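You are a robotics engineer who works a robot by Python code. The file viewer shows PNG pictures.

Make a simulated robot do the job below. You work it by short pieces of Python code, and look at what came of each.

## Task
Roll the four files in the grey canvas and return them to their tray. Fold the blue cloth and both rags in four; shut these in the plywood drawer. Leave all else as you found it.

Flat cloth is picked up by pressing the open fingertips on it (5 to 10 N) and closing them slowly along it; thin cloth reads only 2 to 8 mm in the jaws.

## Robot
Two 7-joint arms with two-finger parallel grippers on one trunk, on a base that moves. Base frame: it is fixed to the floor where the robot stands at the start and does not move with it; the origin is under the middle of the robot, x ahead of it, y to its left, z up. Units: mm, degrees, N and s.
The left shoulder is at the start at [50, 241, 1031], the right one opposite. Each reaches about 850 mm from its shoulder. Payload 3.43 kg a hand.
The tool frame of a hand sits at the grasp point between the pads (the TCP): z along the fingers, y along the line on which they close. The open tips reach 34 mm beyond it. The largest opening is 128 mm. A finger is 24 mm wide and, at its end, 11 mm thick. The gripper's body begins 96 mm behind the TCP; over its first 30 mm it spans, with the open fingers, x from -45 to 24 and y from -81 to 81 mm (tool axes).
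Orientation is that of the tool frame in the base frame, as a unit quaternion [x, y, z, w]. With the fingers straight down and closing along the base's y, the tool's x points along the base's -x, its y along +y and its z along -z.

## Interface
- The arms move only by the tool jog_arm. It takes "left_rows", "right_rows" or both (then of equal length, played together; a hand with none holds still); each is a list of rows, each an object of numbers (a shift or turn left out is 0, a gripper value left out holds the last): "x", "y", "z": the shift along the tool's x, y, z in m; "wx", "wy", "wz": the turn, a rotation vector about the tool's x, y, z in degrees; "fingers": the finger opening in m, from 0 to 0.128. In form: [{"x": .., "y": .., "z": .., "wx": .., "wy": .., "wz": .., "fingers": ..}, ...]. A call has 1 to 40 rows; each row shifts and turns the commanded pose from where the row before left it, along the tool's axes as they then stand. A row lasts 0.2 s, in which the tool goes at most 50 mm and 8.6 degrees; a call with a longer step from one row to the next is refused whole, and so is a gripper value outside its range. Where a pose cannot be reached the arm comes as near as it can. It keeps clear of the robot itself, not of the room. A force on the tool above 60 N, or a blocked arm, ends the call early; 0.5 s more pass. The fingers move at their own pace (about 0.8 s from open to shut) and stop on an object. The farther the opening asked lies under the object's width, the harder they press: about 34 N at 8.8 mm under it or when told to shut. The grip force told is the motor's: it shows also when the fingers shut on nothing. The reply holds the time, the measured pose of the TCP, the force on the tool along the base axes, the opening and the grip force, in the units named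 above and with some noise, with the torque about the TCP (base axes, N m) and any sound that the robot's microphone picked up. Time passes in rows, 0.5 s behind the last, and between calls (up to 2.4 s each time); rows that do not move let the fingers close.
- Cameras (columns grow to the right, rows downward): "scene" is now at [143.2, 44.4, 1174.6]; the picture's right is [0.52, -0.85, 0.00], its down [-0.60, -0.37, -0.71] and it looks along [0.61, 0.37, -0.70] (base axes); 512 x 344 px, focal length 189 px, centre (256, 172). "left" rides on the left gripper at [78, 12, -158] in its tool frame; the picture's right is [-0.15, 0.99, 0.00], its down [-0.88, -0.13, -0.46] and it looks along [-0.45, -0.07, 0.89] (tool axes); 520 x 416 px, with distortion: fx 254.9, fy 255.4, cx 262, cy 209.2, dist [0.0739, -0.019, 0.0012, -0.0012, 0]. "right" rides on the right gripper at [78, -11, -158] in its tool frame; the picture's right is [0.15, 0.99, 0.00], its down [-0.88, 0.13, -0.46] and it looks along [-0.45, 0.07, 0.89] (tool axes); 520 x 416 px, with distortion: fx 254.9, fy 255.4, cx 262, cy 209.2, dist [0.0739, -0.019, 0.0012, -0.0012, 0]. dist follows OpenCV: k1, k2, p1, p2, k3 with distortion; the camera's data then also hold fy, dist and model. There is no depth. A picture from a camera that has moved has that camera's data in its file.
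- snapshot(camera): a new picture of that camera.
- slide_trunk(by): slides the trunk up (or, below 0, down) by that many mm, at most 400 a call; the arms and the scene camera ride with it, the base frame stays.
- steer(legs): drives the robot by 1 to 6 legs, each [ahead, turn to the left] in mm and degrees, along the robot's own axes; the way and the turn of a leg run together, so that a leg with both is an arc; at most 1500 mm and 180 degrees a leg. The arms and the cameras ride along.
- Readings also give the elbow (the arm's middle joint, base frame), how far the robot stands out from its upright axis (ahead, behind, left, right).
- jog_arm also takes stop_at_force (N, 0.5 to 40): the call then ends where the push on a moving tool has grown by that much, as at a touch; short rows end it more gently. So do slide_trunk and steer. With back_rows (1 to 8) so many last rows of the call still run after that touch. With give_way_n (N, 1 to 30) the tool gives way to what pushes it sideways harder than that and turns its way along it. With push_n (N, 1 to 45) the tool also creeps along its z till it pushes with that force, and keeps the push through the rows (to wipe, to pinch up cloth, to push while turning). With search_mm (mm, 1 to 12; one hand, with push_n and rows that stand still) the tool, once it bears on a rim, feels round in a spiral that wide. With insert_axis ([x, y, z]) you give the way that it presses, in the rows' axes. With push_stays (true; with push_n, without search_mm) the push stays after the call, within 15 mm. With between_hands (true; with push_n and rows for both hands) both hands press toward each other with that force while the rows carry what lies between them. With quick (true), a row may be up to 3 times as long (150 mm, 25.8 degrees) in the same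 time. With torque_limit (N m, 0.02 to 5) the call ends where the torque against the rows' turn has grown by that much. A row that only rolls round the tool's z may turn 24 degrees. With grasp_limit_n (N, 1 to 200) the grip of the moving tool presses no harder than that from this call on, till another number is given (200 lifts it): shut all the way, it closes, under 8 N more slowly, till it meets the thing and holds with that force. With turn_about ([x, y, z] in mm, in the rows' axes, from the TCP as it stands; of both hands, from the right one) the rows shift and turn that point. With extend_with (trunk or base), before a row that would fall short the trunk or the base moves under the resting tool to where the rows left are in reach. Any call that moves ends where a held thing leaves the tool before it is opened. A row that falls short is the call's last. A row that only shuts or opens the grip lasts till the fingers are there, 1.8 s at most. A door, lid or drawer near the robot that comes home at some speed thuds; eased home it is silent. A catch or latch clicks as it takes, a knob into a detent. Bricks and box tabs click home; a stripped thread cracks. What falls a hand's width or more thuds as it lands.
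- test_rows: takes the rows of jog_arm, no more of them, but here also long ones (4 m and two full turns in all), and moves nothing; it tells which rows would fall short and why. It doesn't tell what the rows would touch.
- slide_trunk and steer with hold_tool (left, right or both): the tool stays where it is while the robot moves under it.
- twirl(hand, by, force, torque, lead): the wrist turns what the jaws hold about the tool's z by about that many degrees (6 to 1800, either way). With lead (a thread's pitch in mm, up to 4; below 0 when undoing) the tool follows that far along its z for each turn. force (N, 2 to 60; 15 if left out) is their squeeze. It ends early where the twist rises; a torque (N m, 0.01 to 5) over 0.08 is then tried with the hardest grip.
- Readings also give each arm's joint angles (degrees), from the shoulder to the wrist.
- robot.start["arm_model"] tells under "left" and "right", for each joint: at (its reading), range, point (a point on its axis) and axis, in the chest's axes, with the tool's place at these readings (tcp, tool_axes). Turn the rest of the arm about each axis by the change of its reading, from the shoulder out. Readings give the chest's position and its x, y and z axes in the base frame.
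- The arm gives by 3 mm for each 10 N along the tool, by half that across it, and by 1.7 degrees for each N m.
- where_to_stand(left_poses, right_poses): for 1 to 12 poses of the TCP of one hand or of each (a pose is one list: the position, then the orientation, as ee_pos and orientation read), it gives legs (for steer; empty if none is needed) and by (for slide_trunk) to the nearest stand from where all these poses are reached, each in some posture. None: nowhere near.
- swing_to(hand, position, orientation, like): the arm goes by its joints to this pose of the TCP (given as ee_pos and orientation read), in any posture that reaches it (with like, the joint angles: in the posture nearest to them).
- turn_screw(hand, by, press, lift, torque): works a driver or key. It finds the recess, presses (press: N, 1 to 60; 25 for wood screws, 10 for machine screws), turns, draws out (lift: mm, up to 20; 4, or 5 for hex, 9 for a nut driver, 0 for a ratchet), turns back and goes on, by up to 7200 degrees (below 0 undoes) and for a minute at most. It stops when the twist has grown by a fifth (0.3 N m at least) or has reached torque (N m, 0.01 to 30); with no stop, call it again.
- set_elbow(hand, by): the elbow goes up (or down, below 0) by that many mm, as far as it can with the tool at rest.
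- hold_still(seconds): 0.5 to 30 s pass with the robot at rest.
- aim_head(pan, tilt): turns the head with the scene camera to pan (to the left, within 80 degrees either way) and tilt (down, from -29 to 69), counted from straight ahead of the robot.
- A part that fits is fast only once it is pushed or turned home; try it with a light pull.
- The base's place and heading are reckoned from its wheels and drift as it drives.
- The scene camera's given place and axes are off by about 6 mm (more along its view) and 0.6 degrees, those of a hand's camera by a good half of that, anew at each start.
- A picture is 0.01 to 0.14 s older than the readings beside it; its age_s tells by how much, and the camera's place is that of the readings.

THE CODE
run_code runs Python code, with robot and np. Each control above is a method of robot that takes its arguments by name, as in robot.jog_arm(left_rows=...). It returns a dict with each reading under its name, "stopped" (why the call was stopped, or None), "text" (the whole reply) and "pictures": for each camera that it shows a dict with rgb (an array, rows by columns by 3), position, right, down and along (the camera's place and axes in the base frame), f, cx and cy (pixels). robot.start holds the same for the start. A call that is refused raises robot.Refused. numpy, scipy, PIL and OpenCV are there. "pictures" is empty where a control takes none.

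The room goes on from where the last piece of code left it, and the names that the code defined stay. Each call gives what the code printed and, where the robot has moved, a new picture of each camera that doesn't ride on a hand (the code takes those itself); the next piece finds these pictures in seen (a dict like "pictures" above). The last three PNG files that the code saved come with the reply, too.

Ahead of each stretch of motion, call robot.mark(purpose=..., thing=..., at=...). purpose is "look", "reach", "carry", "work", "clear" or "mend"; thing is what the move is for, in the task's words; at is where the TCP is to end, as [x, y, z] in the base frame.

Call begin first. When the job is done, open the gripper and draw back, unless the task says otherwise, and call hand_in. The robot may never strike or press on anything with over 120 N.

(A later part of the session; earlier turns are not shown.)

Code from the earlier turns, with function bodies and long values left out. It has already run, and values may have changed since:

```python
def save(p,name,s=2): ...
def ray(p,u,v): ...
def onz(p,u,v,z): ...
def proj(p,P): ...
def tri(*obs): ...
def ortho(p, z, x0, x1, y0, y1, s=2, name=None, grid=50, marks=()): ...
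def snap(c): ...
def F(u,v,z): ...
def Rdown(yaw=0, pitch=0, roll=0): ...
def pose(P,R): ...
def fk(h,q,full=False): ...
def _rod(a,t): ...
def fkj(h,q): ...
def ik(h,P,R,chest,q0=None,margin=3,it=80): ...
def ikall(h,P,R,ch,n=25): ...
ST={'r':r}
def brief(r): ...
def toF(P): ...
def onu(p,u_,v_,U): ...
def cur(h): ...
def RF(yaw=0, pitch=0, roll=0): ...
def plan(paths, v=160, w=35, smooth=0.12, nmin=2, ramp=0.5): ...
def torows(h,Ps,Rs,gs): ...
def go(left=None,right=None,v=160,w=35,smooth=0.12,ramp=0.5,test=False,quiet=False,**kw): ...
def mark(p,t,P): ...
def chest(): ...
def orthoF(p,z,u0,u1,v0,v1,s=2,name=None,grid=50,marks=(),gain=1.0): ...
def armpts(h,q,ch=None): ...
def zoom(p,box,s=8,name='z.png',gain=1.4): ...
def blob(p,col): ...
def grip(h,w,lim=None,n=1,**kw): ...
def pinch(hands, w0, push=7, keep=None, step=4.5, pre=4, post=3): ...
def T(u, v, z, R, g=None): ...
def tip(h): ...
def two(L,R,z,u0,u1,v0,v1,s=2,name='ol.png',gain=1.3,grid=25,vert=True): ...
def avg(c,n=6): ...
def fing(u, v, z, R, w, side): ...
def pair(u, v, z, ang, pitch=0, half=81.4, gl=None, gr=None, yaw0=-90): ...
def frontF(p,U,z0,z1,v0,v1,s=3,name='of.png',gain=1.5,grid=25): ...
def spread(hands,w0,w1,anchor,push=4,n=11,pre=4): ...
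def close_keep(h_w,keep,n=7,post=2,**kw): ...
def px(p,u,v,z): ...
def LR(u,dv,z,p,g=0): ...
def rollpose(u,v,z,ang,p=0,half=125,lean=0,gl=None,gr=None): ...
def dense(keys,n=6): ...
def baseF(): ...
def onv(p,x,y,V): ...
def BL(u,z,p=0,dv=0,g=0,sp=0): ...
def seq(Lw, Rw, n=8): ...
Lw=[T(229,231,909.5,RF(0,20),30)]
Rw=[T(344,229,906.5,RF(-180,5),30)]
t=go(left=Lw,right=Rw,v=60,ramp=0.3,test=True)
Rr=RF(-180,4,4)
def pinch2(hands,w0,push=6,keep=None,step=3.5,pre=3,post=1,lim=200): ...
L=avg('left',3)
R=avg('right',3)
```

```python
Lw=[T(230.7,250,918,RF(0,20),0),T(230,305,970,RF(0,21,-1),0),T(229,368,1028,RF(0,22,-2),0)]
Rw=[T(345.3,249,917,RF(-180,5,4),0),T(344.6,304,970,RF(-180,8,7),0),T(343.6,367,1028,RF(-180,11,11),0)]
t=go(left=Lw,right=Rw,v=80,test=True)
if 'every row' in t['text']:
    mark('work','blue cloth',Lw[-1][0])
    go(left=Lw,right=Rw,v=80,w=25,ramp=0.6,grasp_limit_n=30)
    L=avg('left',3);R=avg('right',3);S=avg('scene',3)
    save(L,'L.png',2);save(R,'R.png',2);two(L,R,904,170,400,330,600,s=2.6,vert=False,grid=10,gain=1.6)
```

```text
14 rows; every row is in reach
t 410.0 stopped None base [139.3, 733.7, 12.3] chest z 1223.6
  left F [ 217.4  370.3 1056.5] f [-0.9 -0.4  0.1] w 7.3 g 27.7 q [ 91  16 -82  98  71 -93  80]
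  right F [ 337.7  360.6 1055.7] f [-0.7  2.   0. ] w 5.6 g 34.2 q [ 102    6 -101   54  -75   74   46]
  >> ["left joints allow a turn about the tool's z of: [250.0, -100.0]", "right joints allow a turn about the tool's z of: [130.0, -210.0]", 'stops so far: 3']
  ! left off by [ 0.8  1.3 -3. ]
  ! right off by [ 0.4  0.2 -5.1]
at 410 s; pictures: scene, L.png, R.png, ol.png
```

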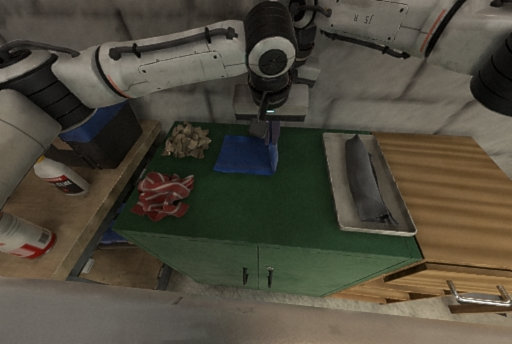

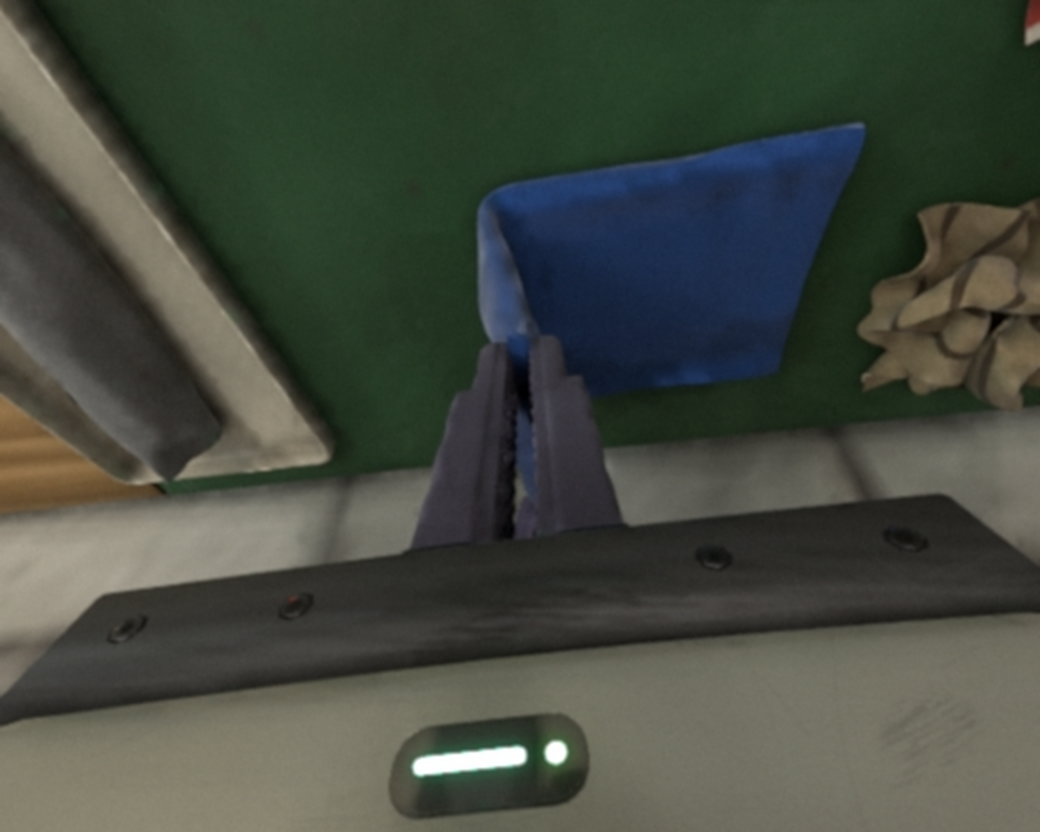

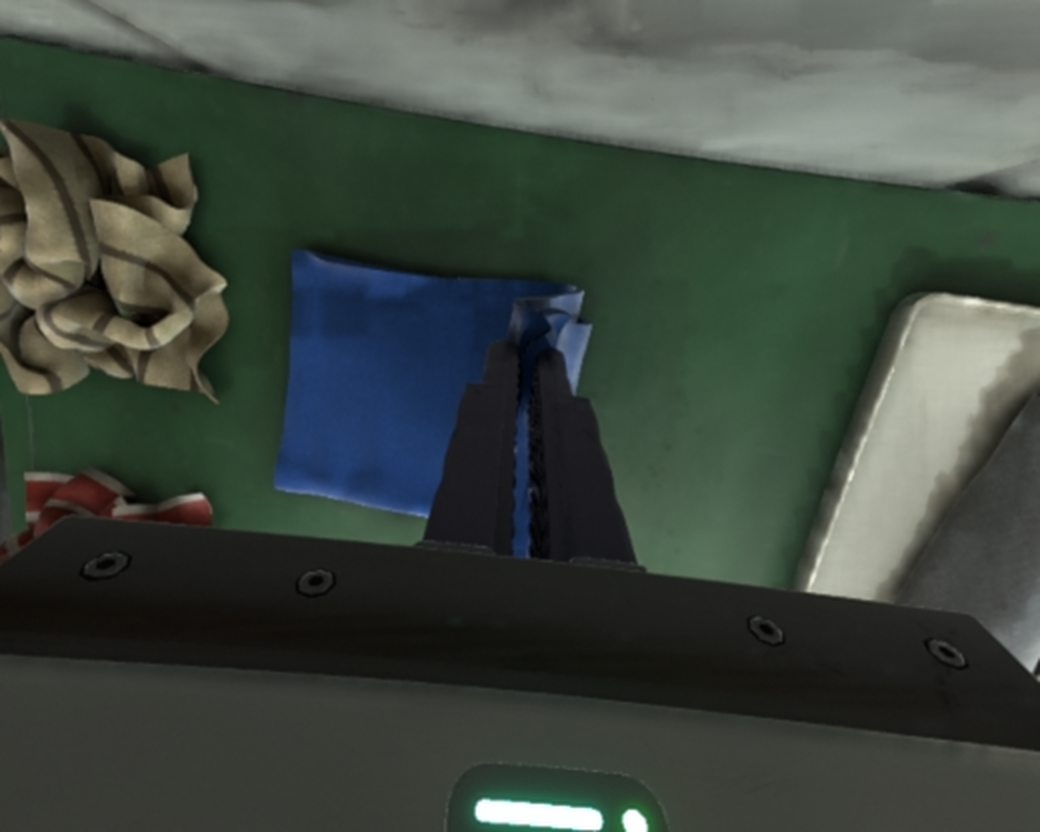

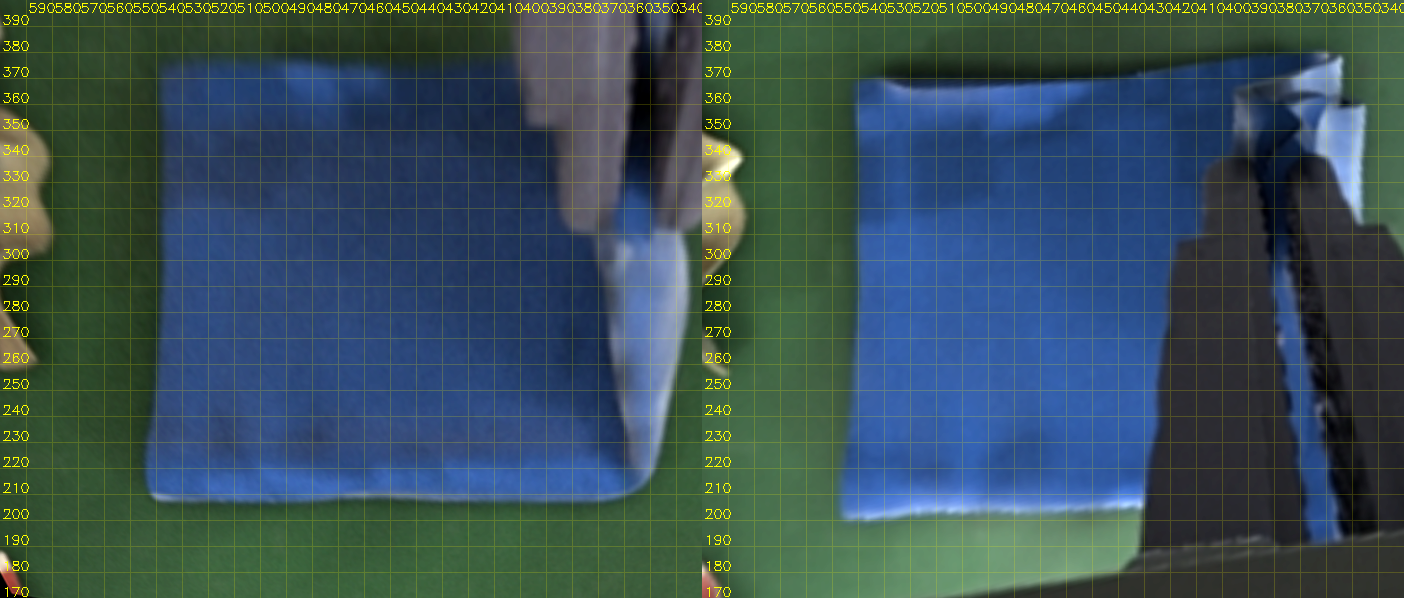

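```python
Lw=[T(229,395,1030,RF(0,22,-2),0),T(228,455,980,RF(0,22,-3),0),T(228,502,938,RF(0,22,-3),0),T(228,520,921,RF(0,22,-3),0)]
Rw=[T(343.6,393,1030,RF(-180,12,13),0),T(342.6,452,980,RF(-180,13,18),0),T(342.6,498,938,RF(-180,14,21),0),T(342.6,516,921,RF(-180,14,22),0)]
t=go(left=Lw,right=Rw,v=80,test=True)
if 'every row' in t['text']:
    mark('work','blue cloth',Lw[-1][0])
    go(left=Lw,right=Rw,v=80,w=25,ramp=0.6)
    print('elbow',toF(ST['r']['left_elbow']))
    L=avg('left',3);R=avg('right',3);S=avg('scene',3)
    save(L,'L.png',2);save(R,'R.png',2);two(L,R,906,170,400,330,600,s=2.6,vert=False,grid=25,gain=1.6)
```

```text
15 rows; every row is in reach
t 413.8 stopped None base [139.3, 733.7, 12.3] chest z 1220.7
  left F [215.6 521.4 952.2] f [ 1.7 -0.8  0.3] w 7.7 g 27.2 q [ 79  44 -87 113  61 -78  70]
  right F [334.1 503.  952.6] f [-0.9 -1.1  2.5] w 5.2 g 33.6 q [  87  -12 -100   36  -78   56   43]
  >> ["left joints allow a turn about the tool's z of: [250.0, -140.0]", "right joints allow a turn about the tool's z of: [130.0, -210.0]", 'stops so far: 3']
elbow [  -1.9  805.2 1178. ]
at 414 s; pictures: scene, L.png, R.png, ol.png
```

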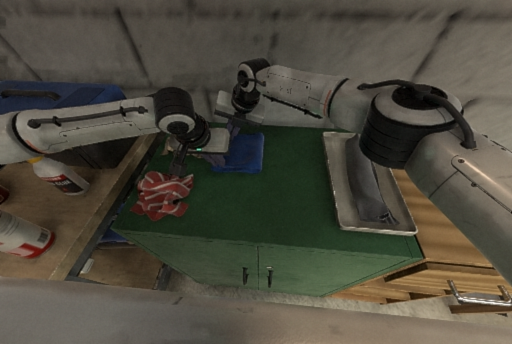

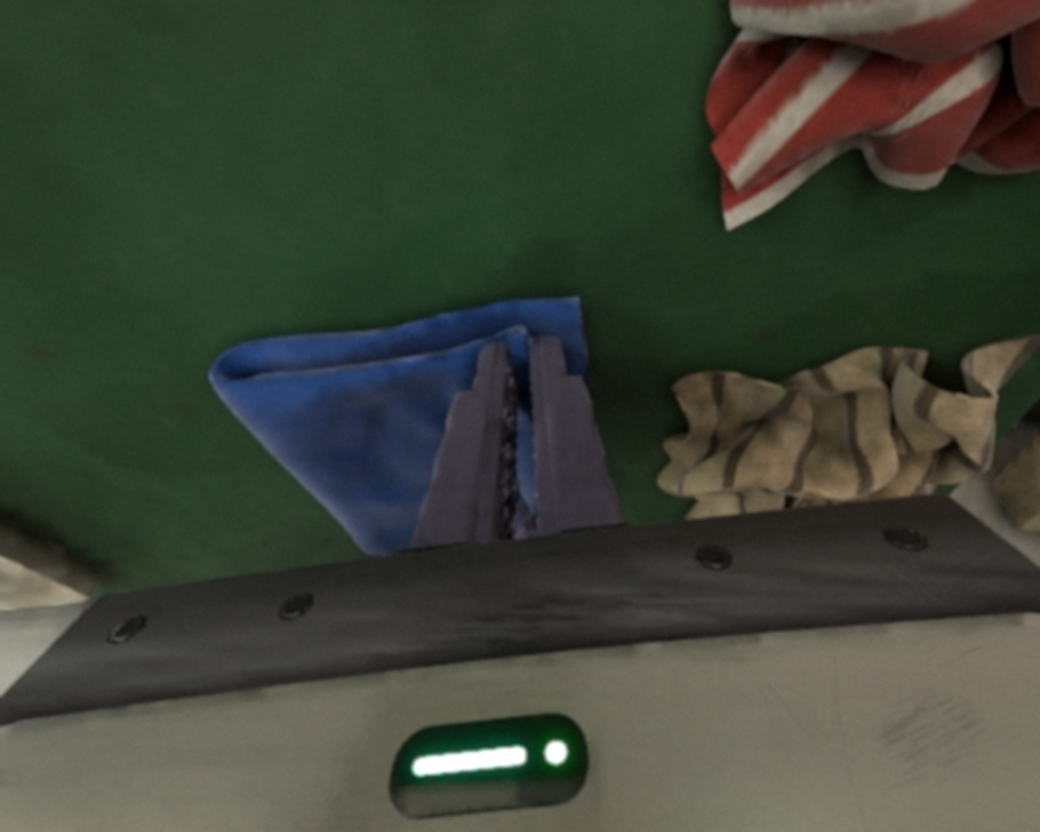

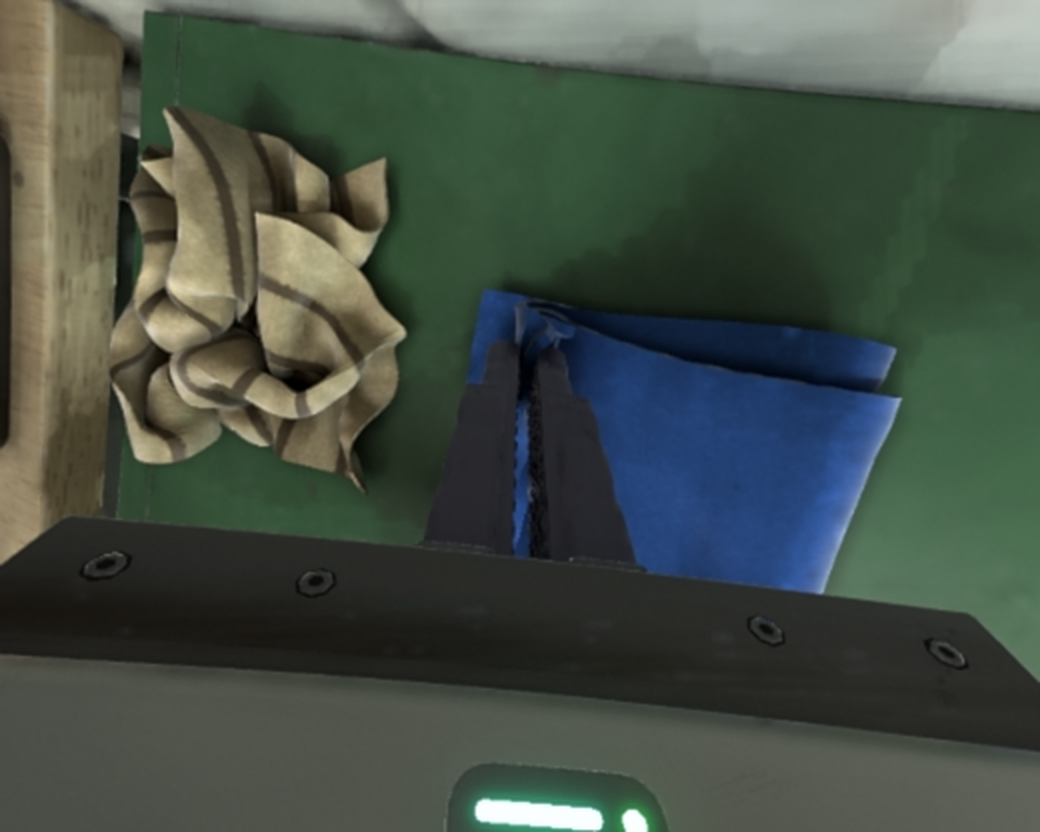

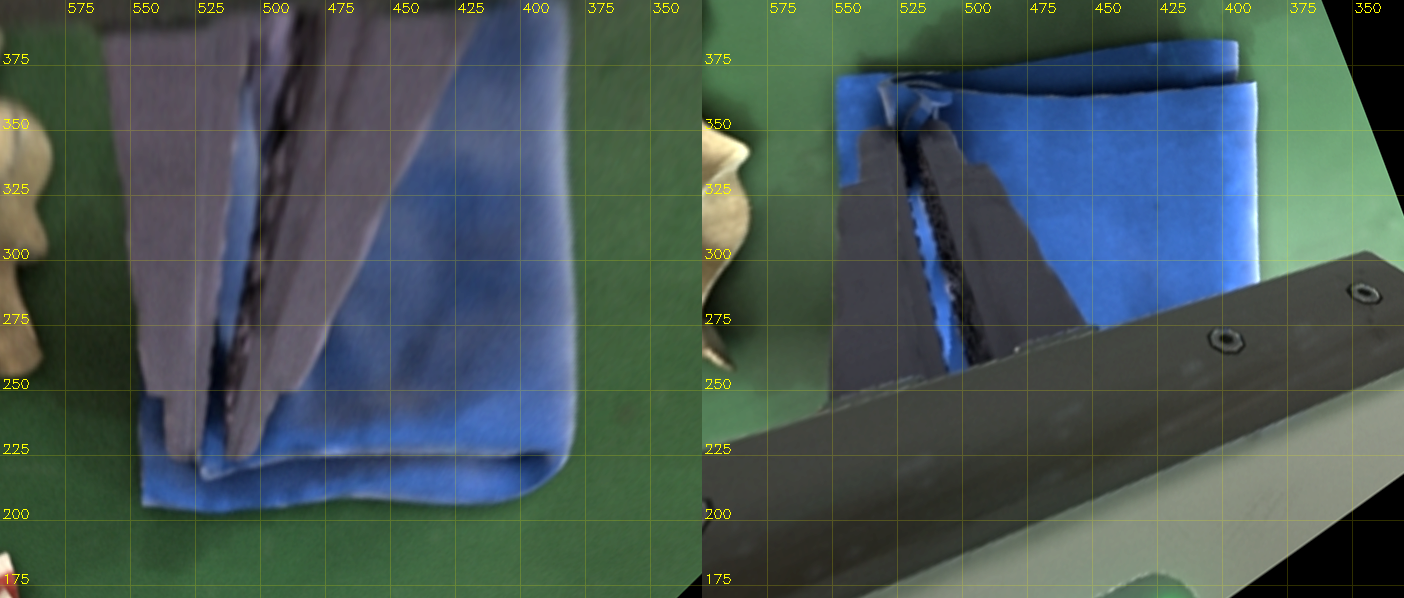

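```python
mark('clear','blue cloth',T(228,526,950,RF(0,22,-3))[0])
def relrows(s,dz=0.004): return [{'y':s*0.002,'z':dz*.6,'fingers':0.014},{'y':s*0.003,'z':dz*.4,'fingers':0.022},{'y':s*0.001,'fingers':0.022},{'z':-0.003,'fingers':0.022}]
r=robot.jog_arm(left_rows=relrows(1,0.002),right_rows=relrows(-1,0.002),grasp_limit_n=200);brief(r)
Lw=[T(226,529,948,RF(0,22,-3),22),T(200,560,1000,RF(-15,15,3),26),T(150,600,1030,RF(-30,8,8),30)]
Rw=[T(342,523,948,RF(-180,14,22),22),T(320,470,975,RF(-180,8,14),30),T(290,392,950,RF(-180,2,6),34)]
t=go(left=Lw,right=Rw,v=120,w=30,test=True)
if 'every row' in t['text']:
    mark('reach','blue cloth',T(290,392,908,RF(-180,2,6))[0])
    go(left=Lw,right=Rw,v=120,w=30)
    print('elbow',toF(ST['r']['left_elbow']))
    L=avg('left',4);R=avg('right',4);S=avg('scene',3)
    save(L,'L.png',2);save(R,'R.png',2);orthoF(R,908,170,420,330,600,s=3,name='o.png',grid=25,gain=1.6)
```

```text
t 414.9 stopped None base [139.3, 733.8, 12.3] chest z 1220.6
  left F [215.8 527.3 953.2] f [-0.2 -1.3 -0.6] w 21.7 g 0.0 q [ 79  45 -87 114  62 -78  69]
  right F [334.1 508.5 955.3] f [-0.2  0.5  4.2] w 22.4 g 0.0 q [  87  -13 -100   35  -78   57   43]
  >> ["left joints allow a turn about the tool's z of: [250.0, -140.0]", "right joints allow a turn about the tool's z of: [130.0, -210.0]", 'stops so far: 3']
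10 rows; every row is in reach
t 417.7 stopped None base [139.3, 733.7, 12.3] chest z 1223.5
  left F [ 145.4  595.5 1063.3] f [-1.6 -2.1 -0.7] w 29.7 g 0.0 q [  95   50  -82  116   88 -103   35]
  right F [288.3 389.  984. ] f [0.1 0.4 0.8] w 34.3 g 0.1 q [  96   -1 -103   52  -76   78   51]
  >> ["left joints allow a turn about the tool's z of: [200.0, -130.0]", "right joints allow a turn about the tool's z of: [120.0, -220.0]", 'stops so far: 3']
elbow [ -19.7  827.5 1246. ]
at 418 s; pictures: scene, L.png, R.png, o.png
```

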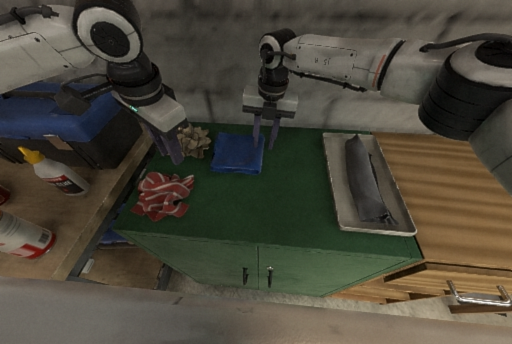

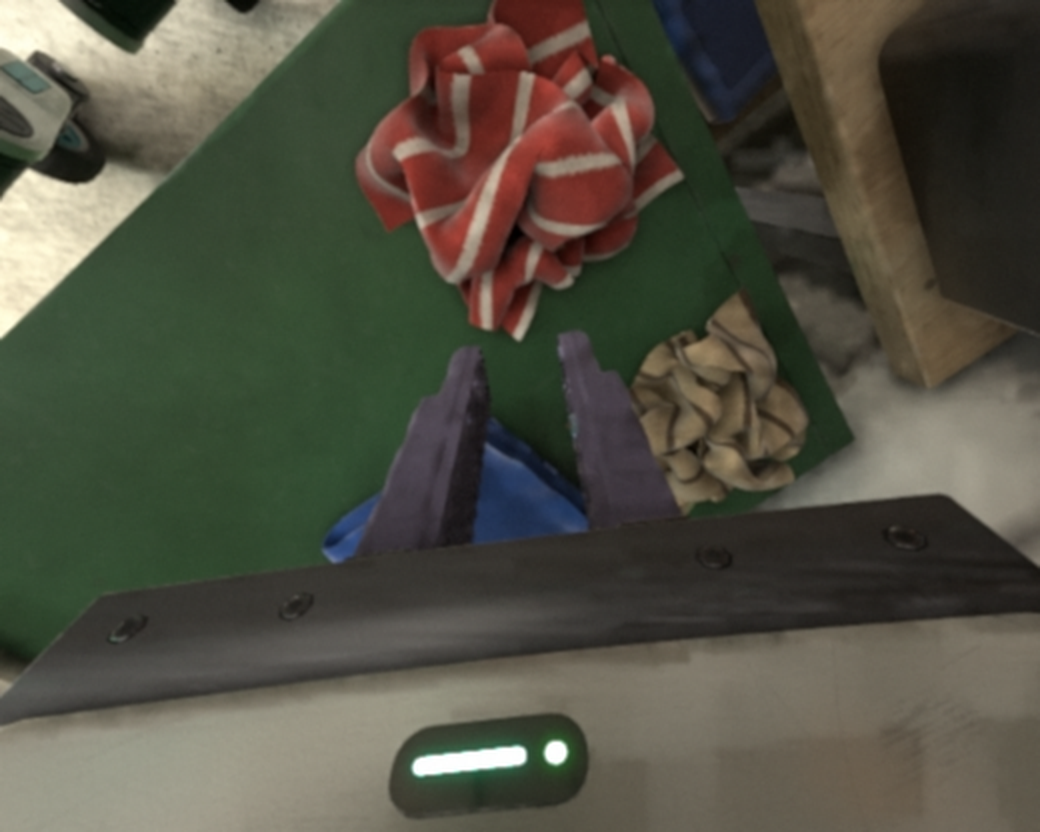

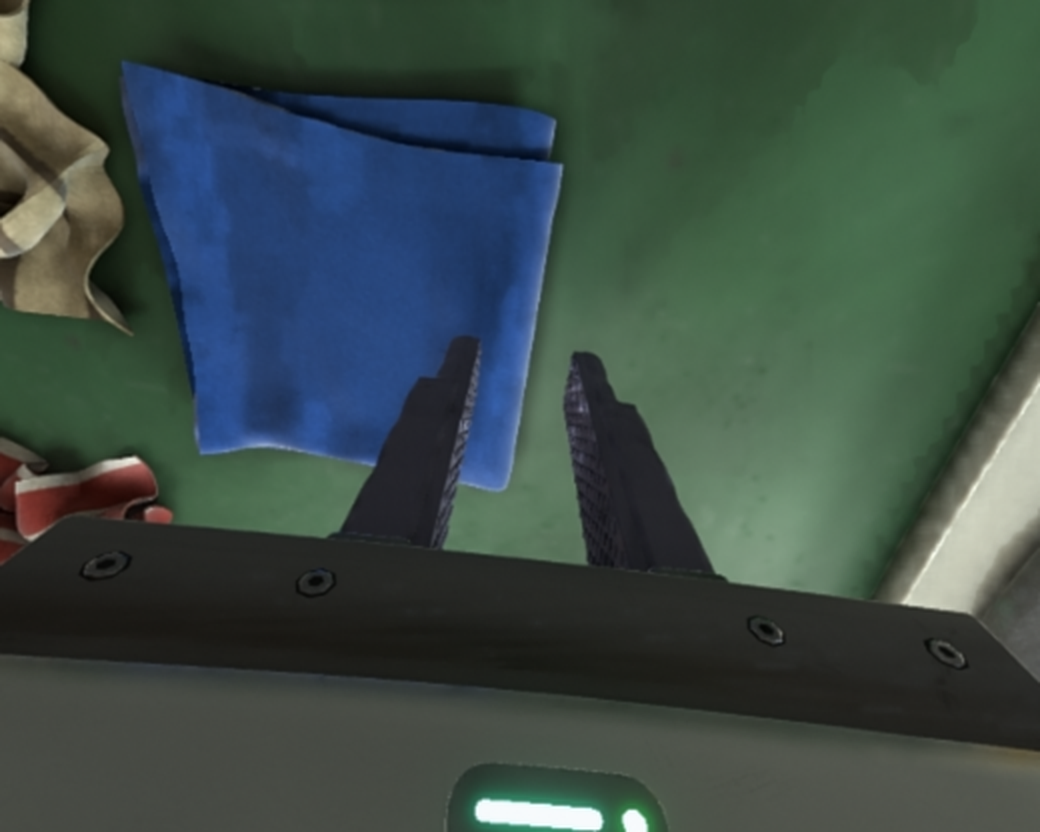

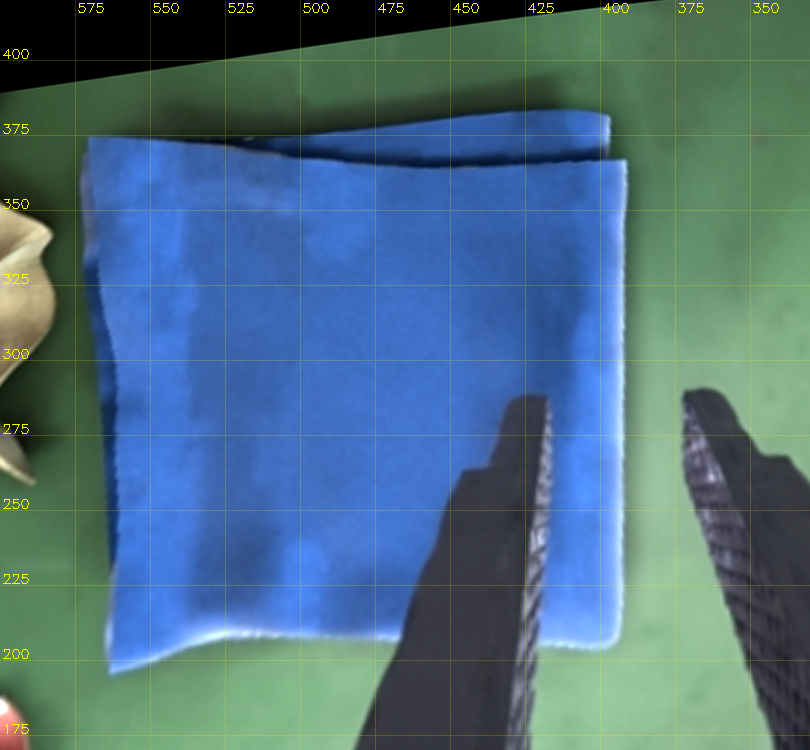

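```python
Rr=RF(-180,1,6)
go(right=[T(288,401,925,Rr,36),T(288,401,907,Rr,36)],v=60,ramp=0.3)
R=avg('right',2);zoom(R,(190,110,330,230),6,'R0.png',1.6)
mark('work','blue cloth',T(288,416,908,Rr)[0])
close_keep({'right':36},{'right':-1},n=7,post=1)
R=avg('right',3);zoom(R,(190,110,330,230),6,'R.png',1.6);save(R,'R2.png',2)
```

```text
t 419.1 stopped None base [139.3, 733.7, 12.3] chest z 1223.6
  left F [ 145.1  595.2 1063.4] f [-1.7 -2.2 -0.6] w 29.7 g 0.1 q [  95   50  -82  116   88 -103   35]
  right F [287.4 397.5 943.2] f [1.2 0.  6.1] w 34.3 g 0.1 q [  91   -3 -104   48  -77   75   49]
  >> ["right joints allow a turn about the tool's z of: [120.0, -220.0]", 'stops so far: 3']
t 420.7 stopped None base [139.3, 733.7, 12.3] chest z 1223.5
  left F [ 144.9  595.1 1063.5] f [-1.6 -2.2 -0.6] w 29.7 g 0.0 q [  95   50  -82  116   88 -103   35]
  right F [288.2 412.6 946.9] f [-0.5 -2.1  8.7] w 8.0 g 30.0 q [  91   -6 -104   43  -76   76   48]
  >> ["right joints allow a turn about the tool's z of: [120.0, -220.0]", 'stops so far: 3']
at 421 s; pictures: scene, R0.png, R.png, R2.png
```

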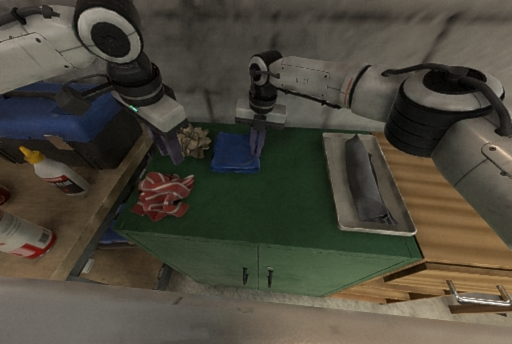

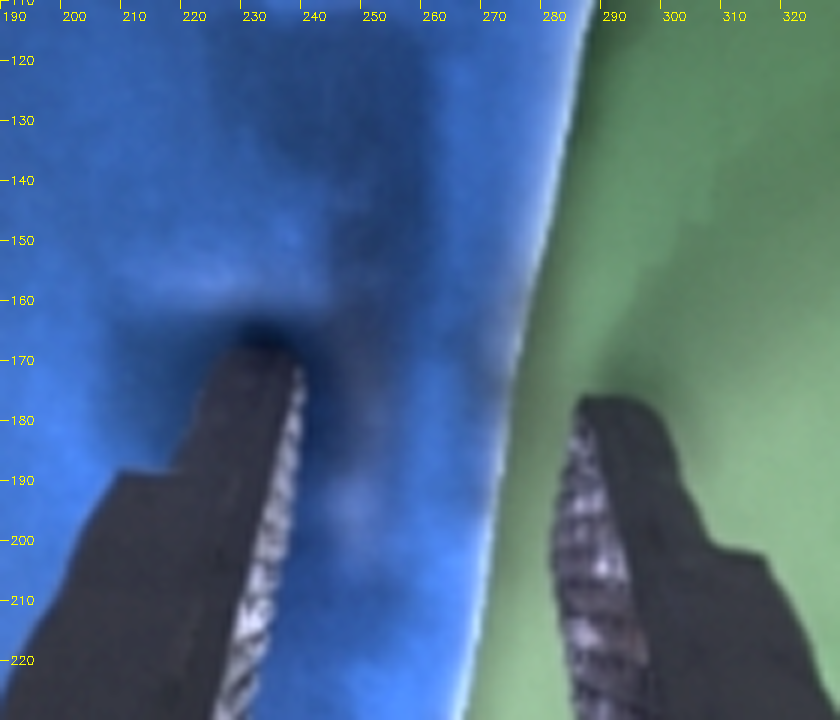

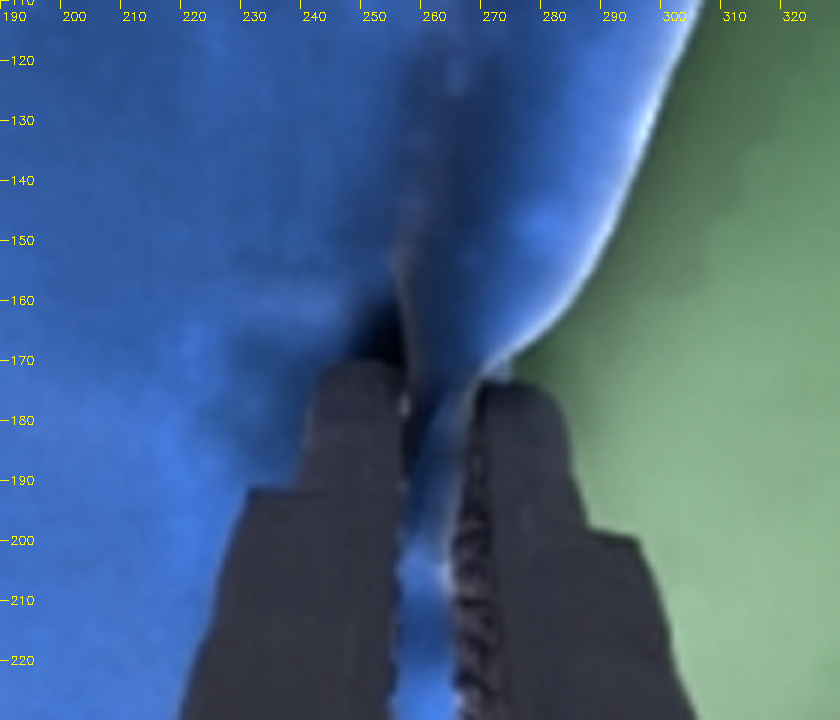

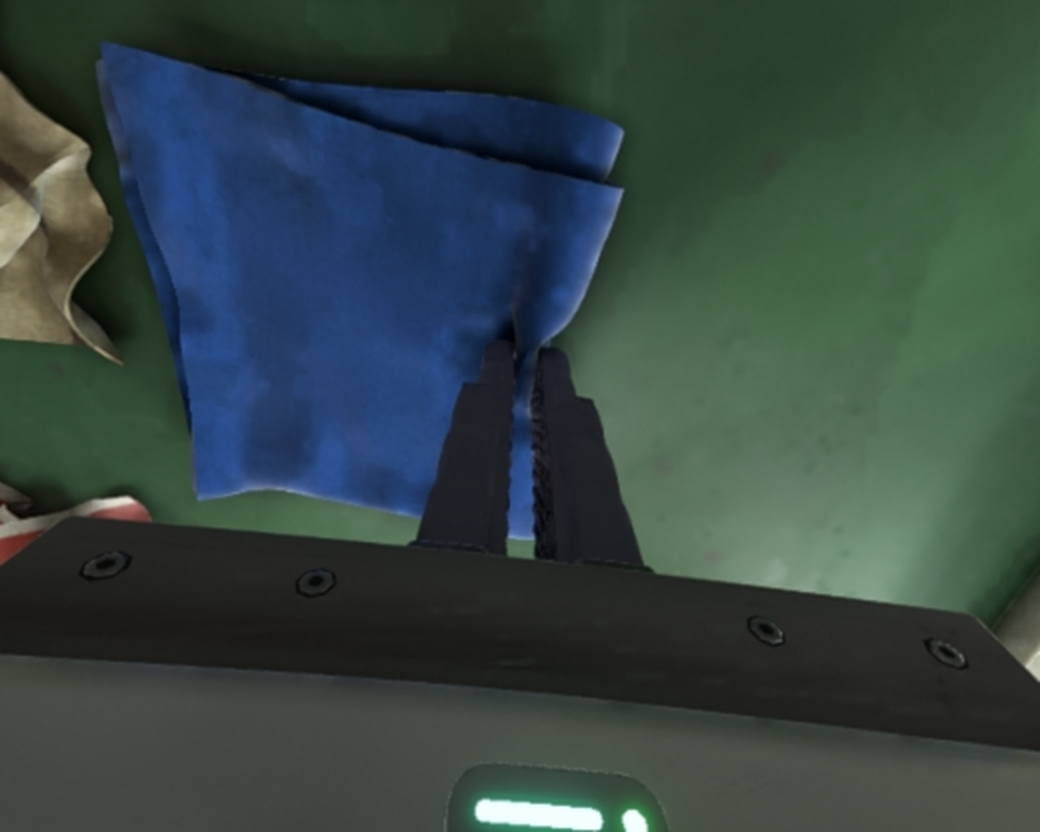

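```python
Rw=[T(288,412,935,RF(-180,1,8),0),T(284,402,990,RF(-180,1,12),0),T(270,385,1045,RF(-180,1,18),0)]
t=go(right=Rw,v=80,test=True)
if 'every row' in t['text']:
    mark('carry','blue cloth',T(100,-170,915,RF(-180,0,15))[0])
    go(right=Rw,v=90,w=25,ramp=0.5)
    L=avg('left',3);R=avg('right',3);S=avg('scene',4)
    save(L,'L.png',2);save(R,'R.png',2);zoom(S,(190,90,330,210),7,'S.png',1.7)
```

```text
12 rows; every row is in reach
t 423.2 stopped None base [139.3, 733.7, 12.3] chest z 1222.8
  left F [ 145.5  595.3 1063.2] f [-2.  -2.9 -0.1] w 29.7 g 0.1 q [  95   50  -82  116   88 -103   35]
  right F [ 269.2  375.6 1073.4] f [0.9 2.4 0.6] w 7.7 g 28.9 q [102  13 -96  66 -68  77  52]
  >> ["right joints allow a turn about the tool's z of: [140.0, -220.0]", 'stops so far: 3']
  ! right off by [-0.5  1.  -3.9]
at 424 s; pictures: scene, L.png, R.png, S.png
```

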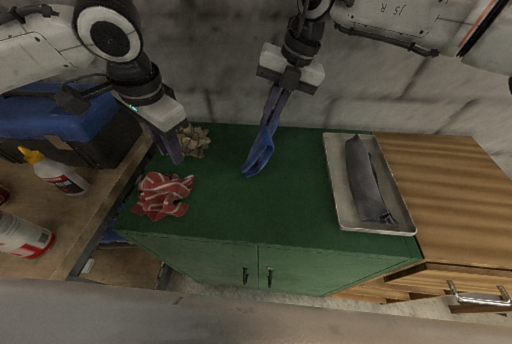

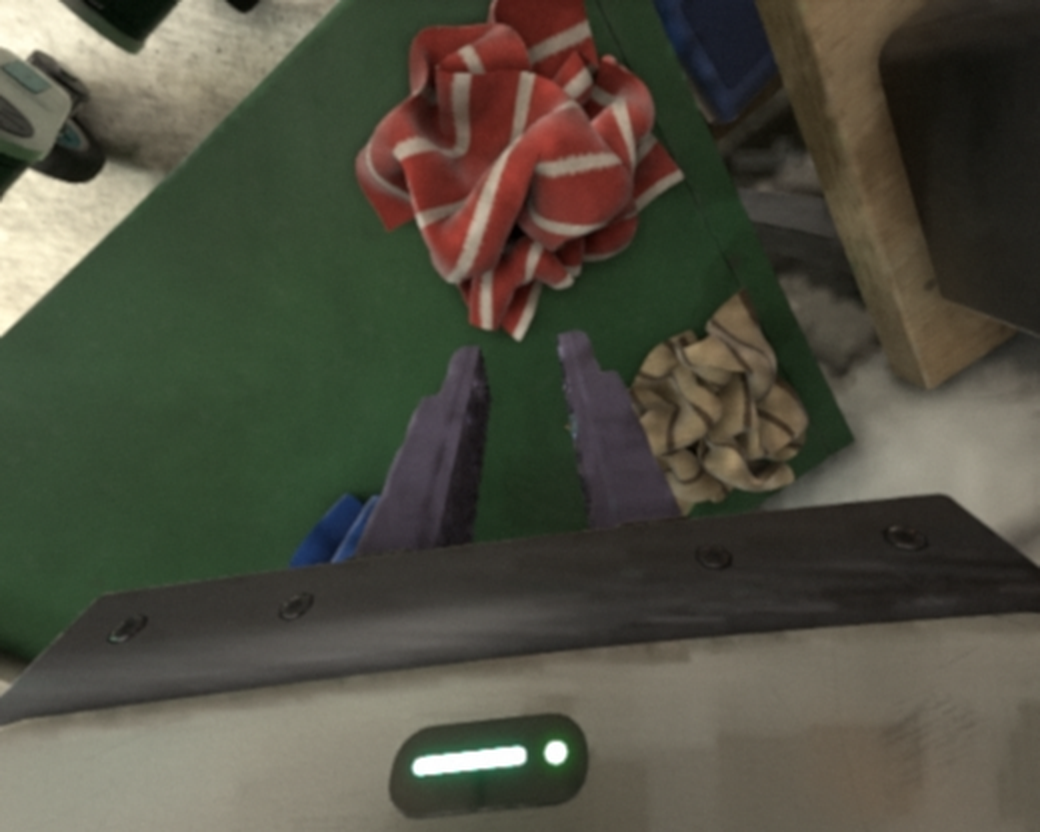

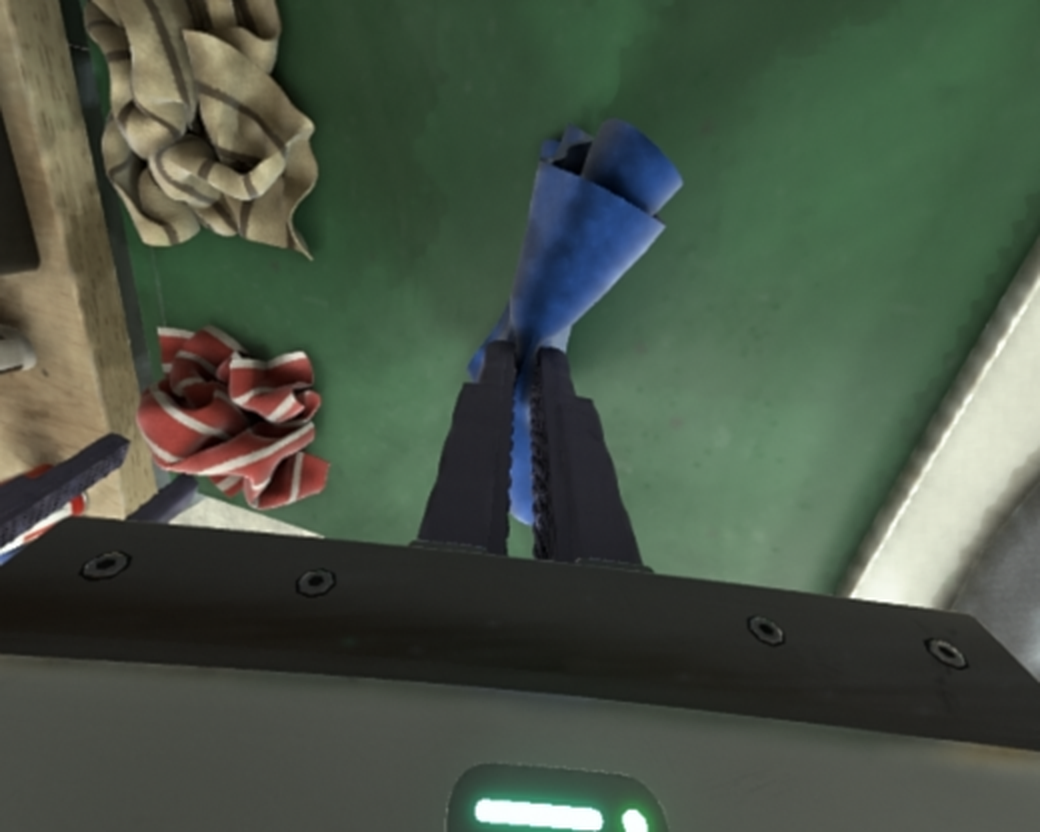

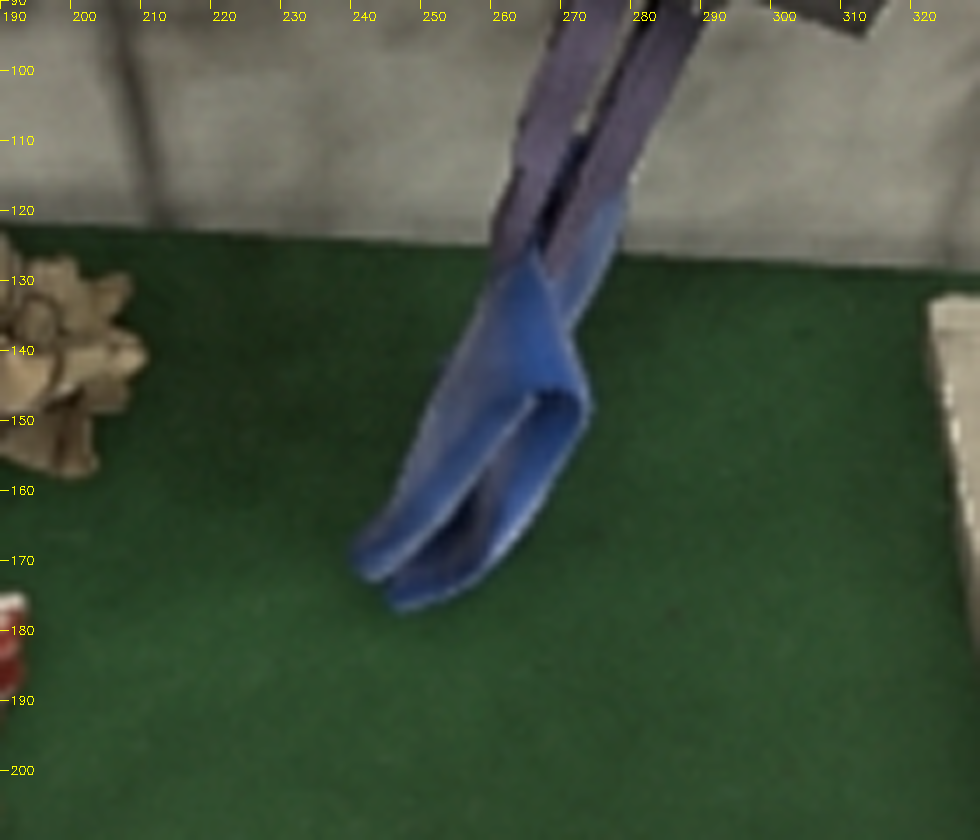

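```python
Rw=[T(170,325,1050,RF(-180,2,18),0),T(98,265,1068,RF(-180,3,16),0),T(92,180,1122,RF(-180,3,14),0),T(92,20,1122,RF(-180,2,12),0),T(98,-105,1078,RF(-180,0,12),0)]
Rw2=[T(100,-150,1050,RF(-180,0,12),0),T(100,-208,1005,RF(-180,0,12),0),T(100,-262,958,RF(-180,0,11),0),T(100,-305,920,RF(-180,0,10),0)]
t=go(right=Rw+Rw2,v=140,test=True)
ch=chest();q=np.array(ST['r']['right_joint angles'])
for x in Rw+Rw2:
    q,e=ik('right',x[0],x[1],ch,q); a=armpts('right',q); print(q.round(),round(e,1),'elbow',a[1].round(),'wrist',a[2].round())
```

```text
34 rows; every row is in reach
[108.  33. -97. 101. -70.  72.  67.] 0.1 elbow [  31.  -29. 1302.] wrist [ 161.  242. 1307.]
[114.  47. -96. 120. -69.  75.  73.] 0.3 elbow [ -20.  -91. 1312.] wrist [  84.  191. 1327.]
[120.  59. -93. 118. -61.  89.  62.] 0.0 elbow [ -74. -134. 1311.] wrist [  78.  115. 1384.]
[121.  78. -94. 109. -65. 104.  38.] 0.0 elbow [-154. -178. 1266.] wrist [  83.  -36. 1386.]
[117.  85. -97.  93. -74. 107.  13.] 0.0 elbow [-184. -187. 1242.] wrist [  98. -161. 1342.]
[ 114.   86. -100.   86.  -77.  105.    4.] 0.1 elbow [-190. -188. 1237.] wrist [ 100. -206. 1314.]
[ 110.   86. -103.   75.  -79.   99.   -9.] 0.3 elbow [-189. -188. 1233.] wrist [ 100. -264. 1269.]
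[ 104.   83. -107.   62.  -77.   92.  -21.] 0.0 elbow [-172. -185. 1231.] wrist [ 100. -313. 1223.]
[  97.   77. -111.   46.  -71.   87.  -33.] 0.1 elbow [-142. -178. 1227.] wrist [ 100. -352. 1186.]
at 424 s; pictures: scene
```

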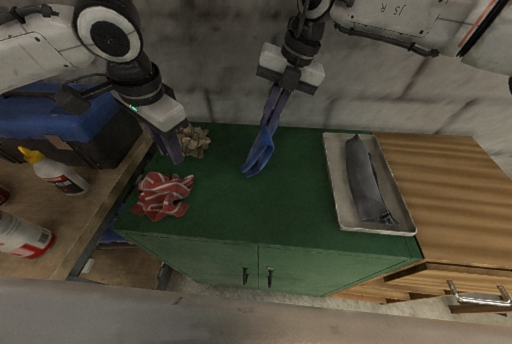

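```python
Rw=[T(170,330,1050,RF(-180,2,18),0),T(88,270,1066,RF(-180,4,16),0),T(78,185,1120,RF(-180,5,14),0),T(80,20,1120,RF(-180,4,12),0),T(98,-108,1072,RF(-180,1,12),0)]
go(right=Rw,v=150,w=25,ramp=0.6)
R=avg('right',3);S=avg('scene',4)
save(R,'R.png',2);zoom(S,(372,70,512,260),5,'S.png',1.4)
```

```text
t 429.8 stopped None base [139.3, 733.7, 12.3] chest z 1223.5
  left F [ 145.6  595.3 1063.1] f [-1.9 -2.4  0.1] w 29.7 g 0.2 q [  95   50  -82  116   88 -103   35]
  right F [  98.  -115.4 1106.4] f [-1.7  1.6 -0.2] w 7.7 g 29.3 q [111  86 -92  94 -75 106  12]
  >> ["right joints allow a turn about the tool's z of: [160.0, -180.0]", 'stops so far: 3']
at 431 s; pictures: scene, R.png, S.png
```

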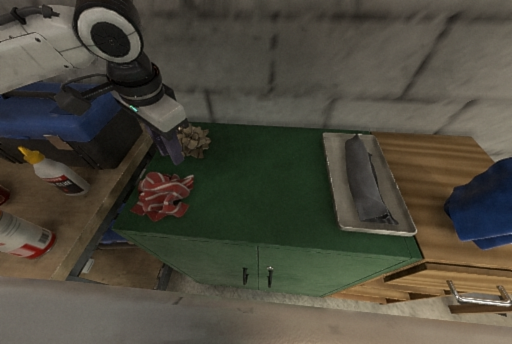

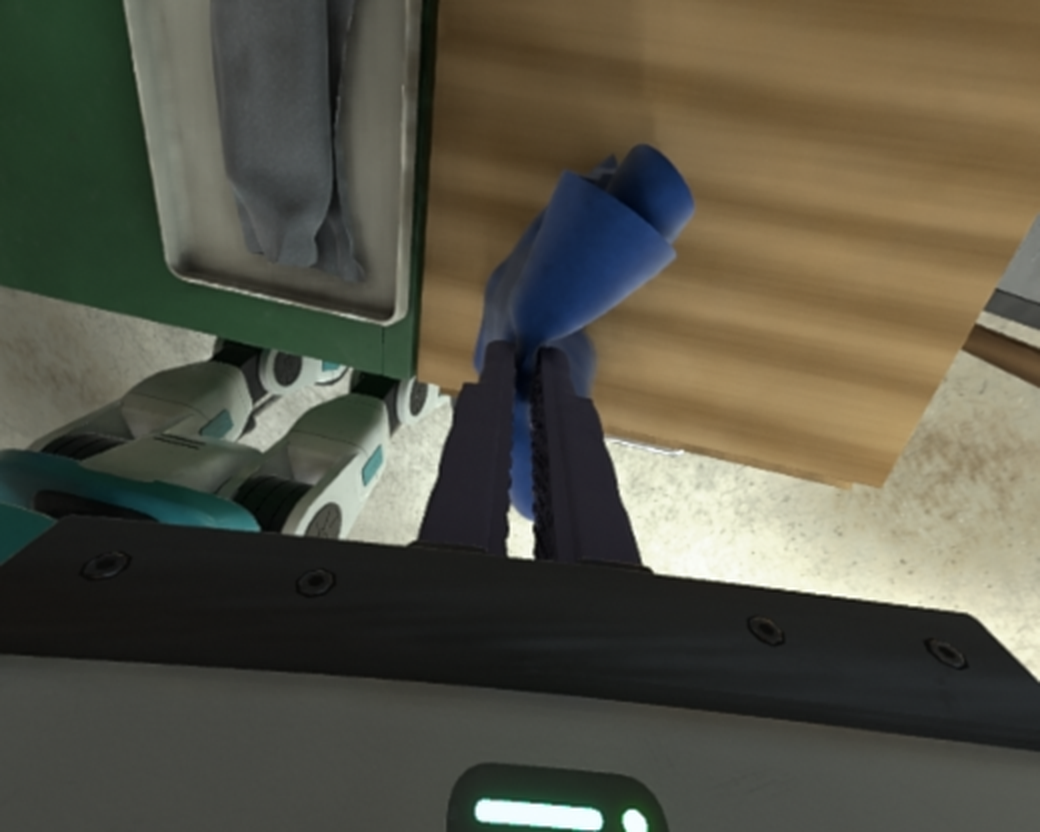

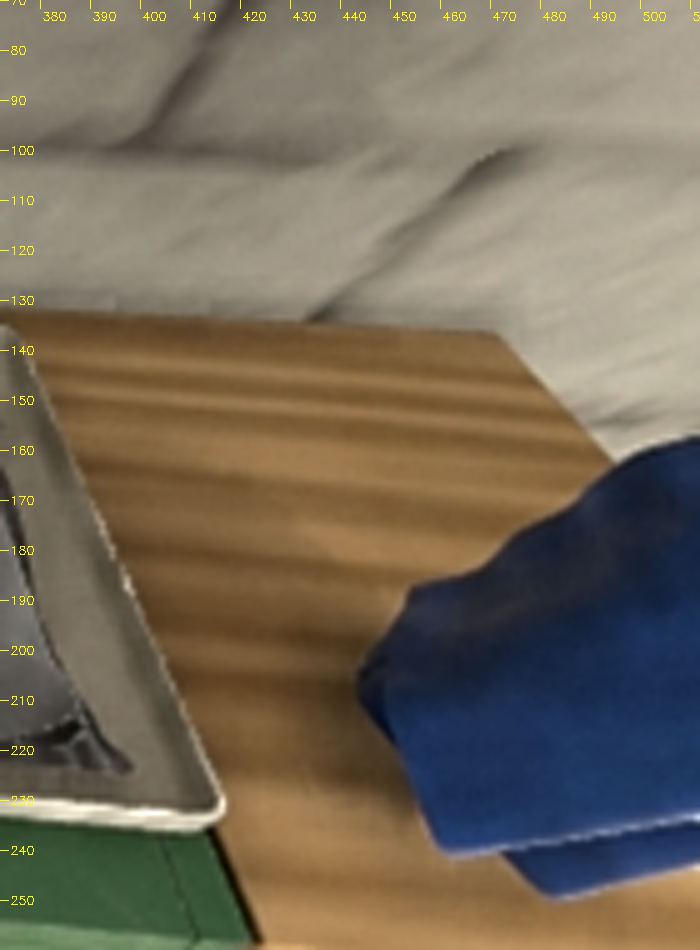

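```python
Rw2=[T(102,-160,1048,RF(-180,0,13),0),T(104,-215,1006,RF(-180,0,13),0),T(104,-265,960,RF(-180,0,12),0),T(104,-305,921,RF(-180,0,11),0)]
t=go(right=Rw2,v=100,test=True)
if 'every row' in t['text']:
    go(right=Rw2,v=100,w=25,ramp=0.5)
    R=avg('right',3);S=avg('scene',4)
    save(R,'R.png',2);zoom(S,(372,110,512,290),5,'S.png',1.4);orthoF(R,908,-20,240,-370,-80,s=3,name='o.png',grid=25,gain=1.6)
```

```text
16 rows; every row is in reach
t 435.0 stopped None base [139.3, 733.7, 12.3] chest z 1224.1
  left F [ 145.5  595.4 1063.2] f [-2.  -2.3 -0.1] w 29.7 g 0.1 q [  95   50  -82  116   88 -103   35]
  right F [ 102.7 -311.5  955.6] f [0.3 1.1 1.9] w 7.7 g 29.2 q [  94   76 -106   44  -71   88  -34]
  >> ["right joints allow a turn about the tool's z of: [200.0, -130.0]", 'stops so far: 3']
at 435 s; pictures: scene, R.png, S.png, o.png
```

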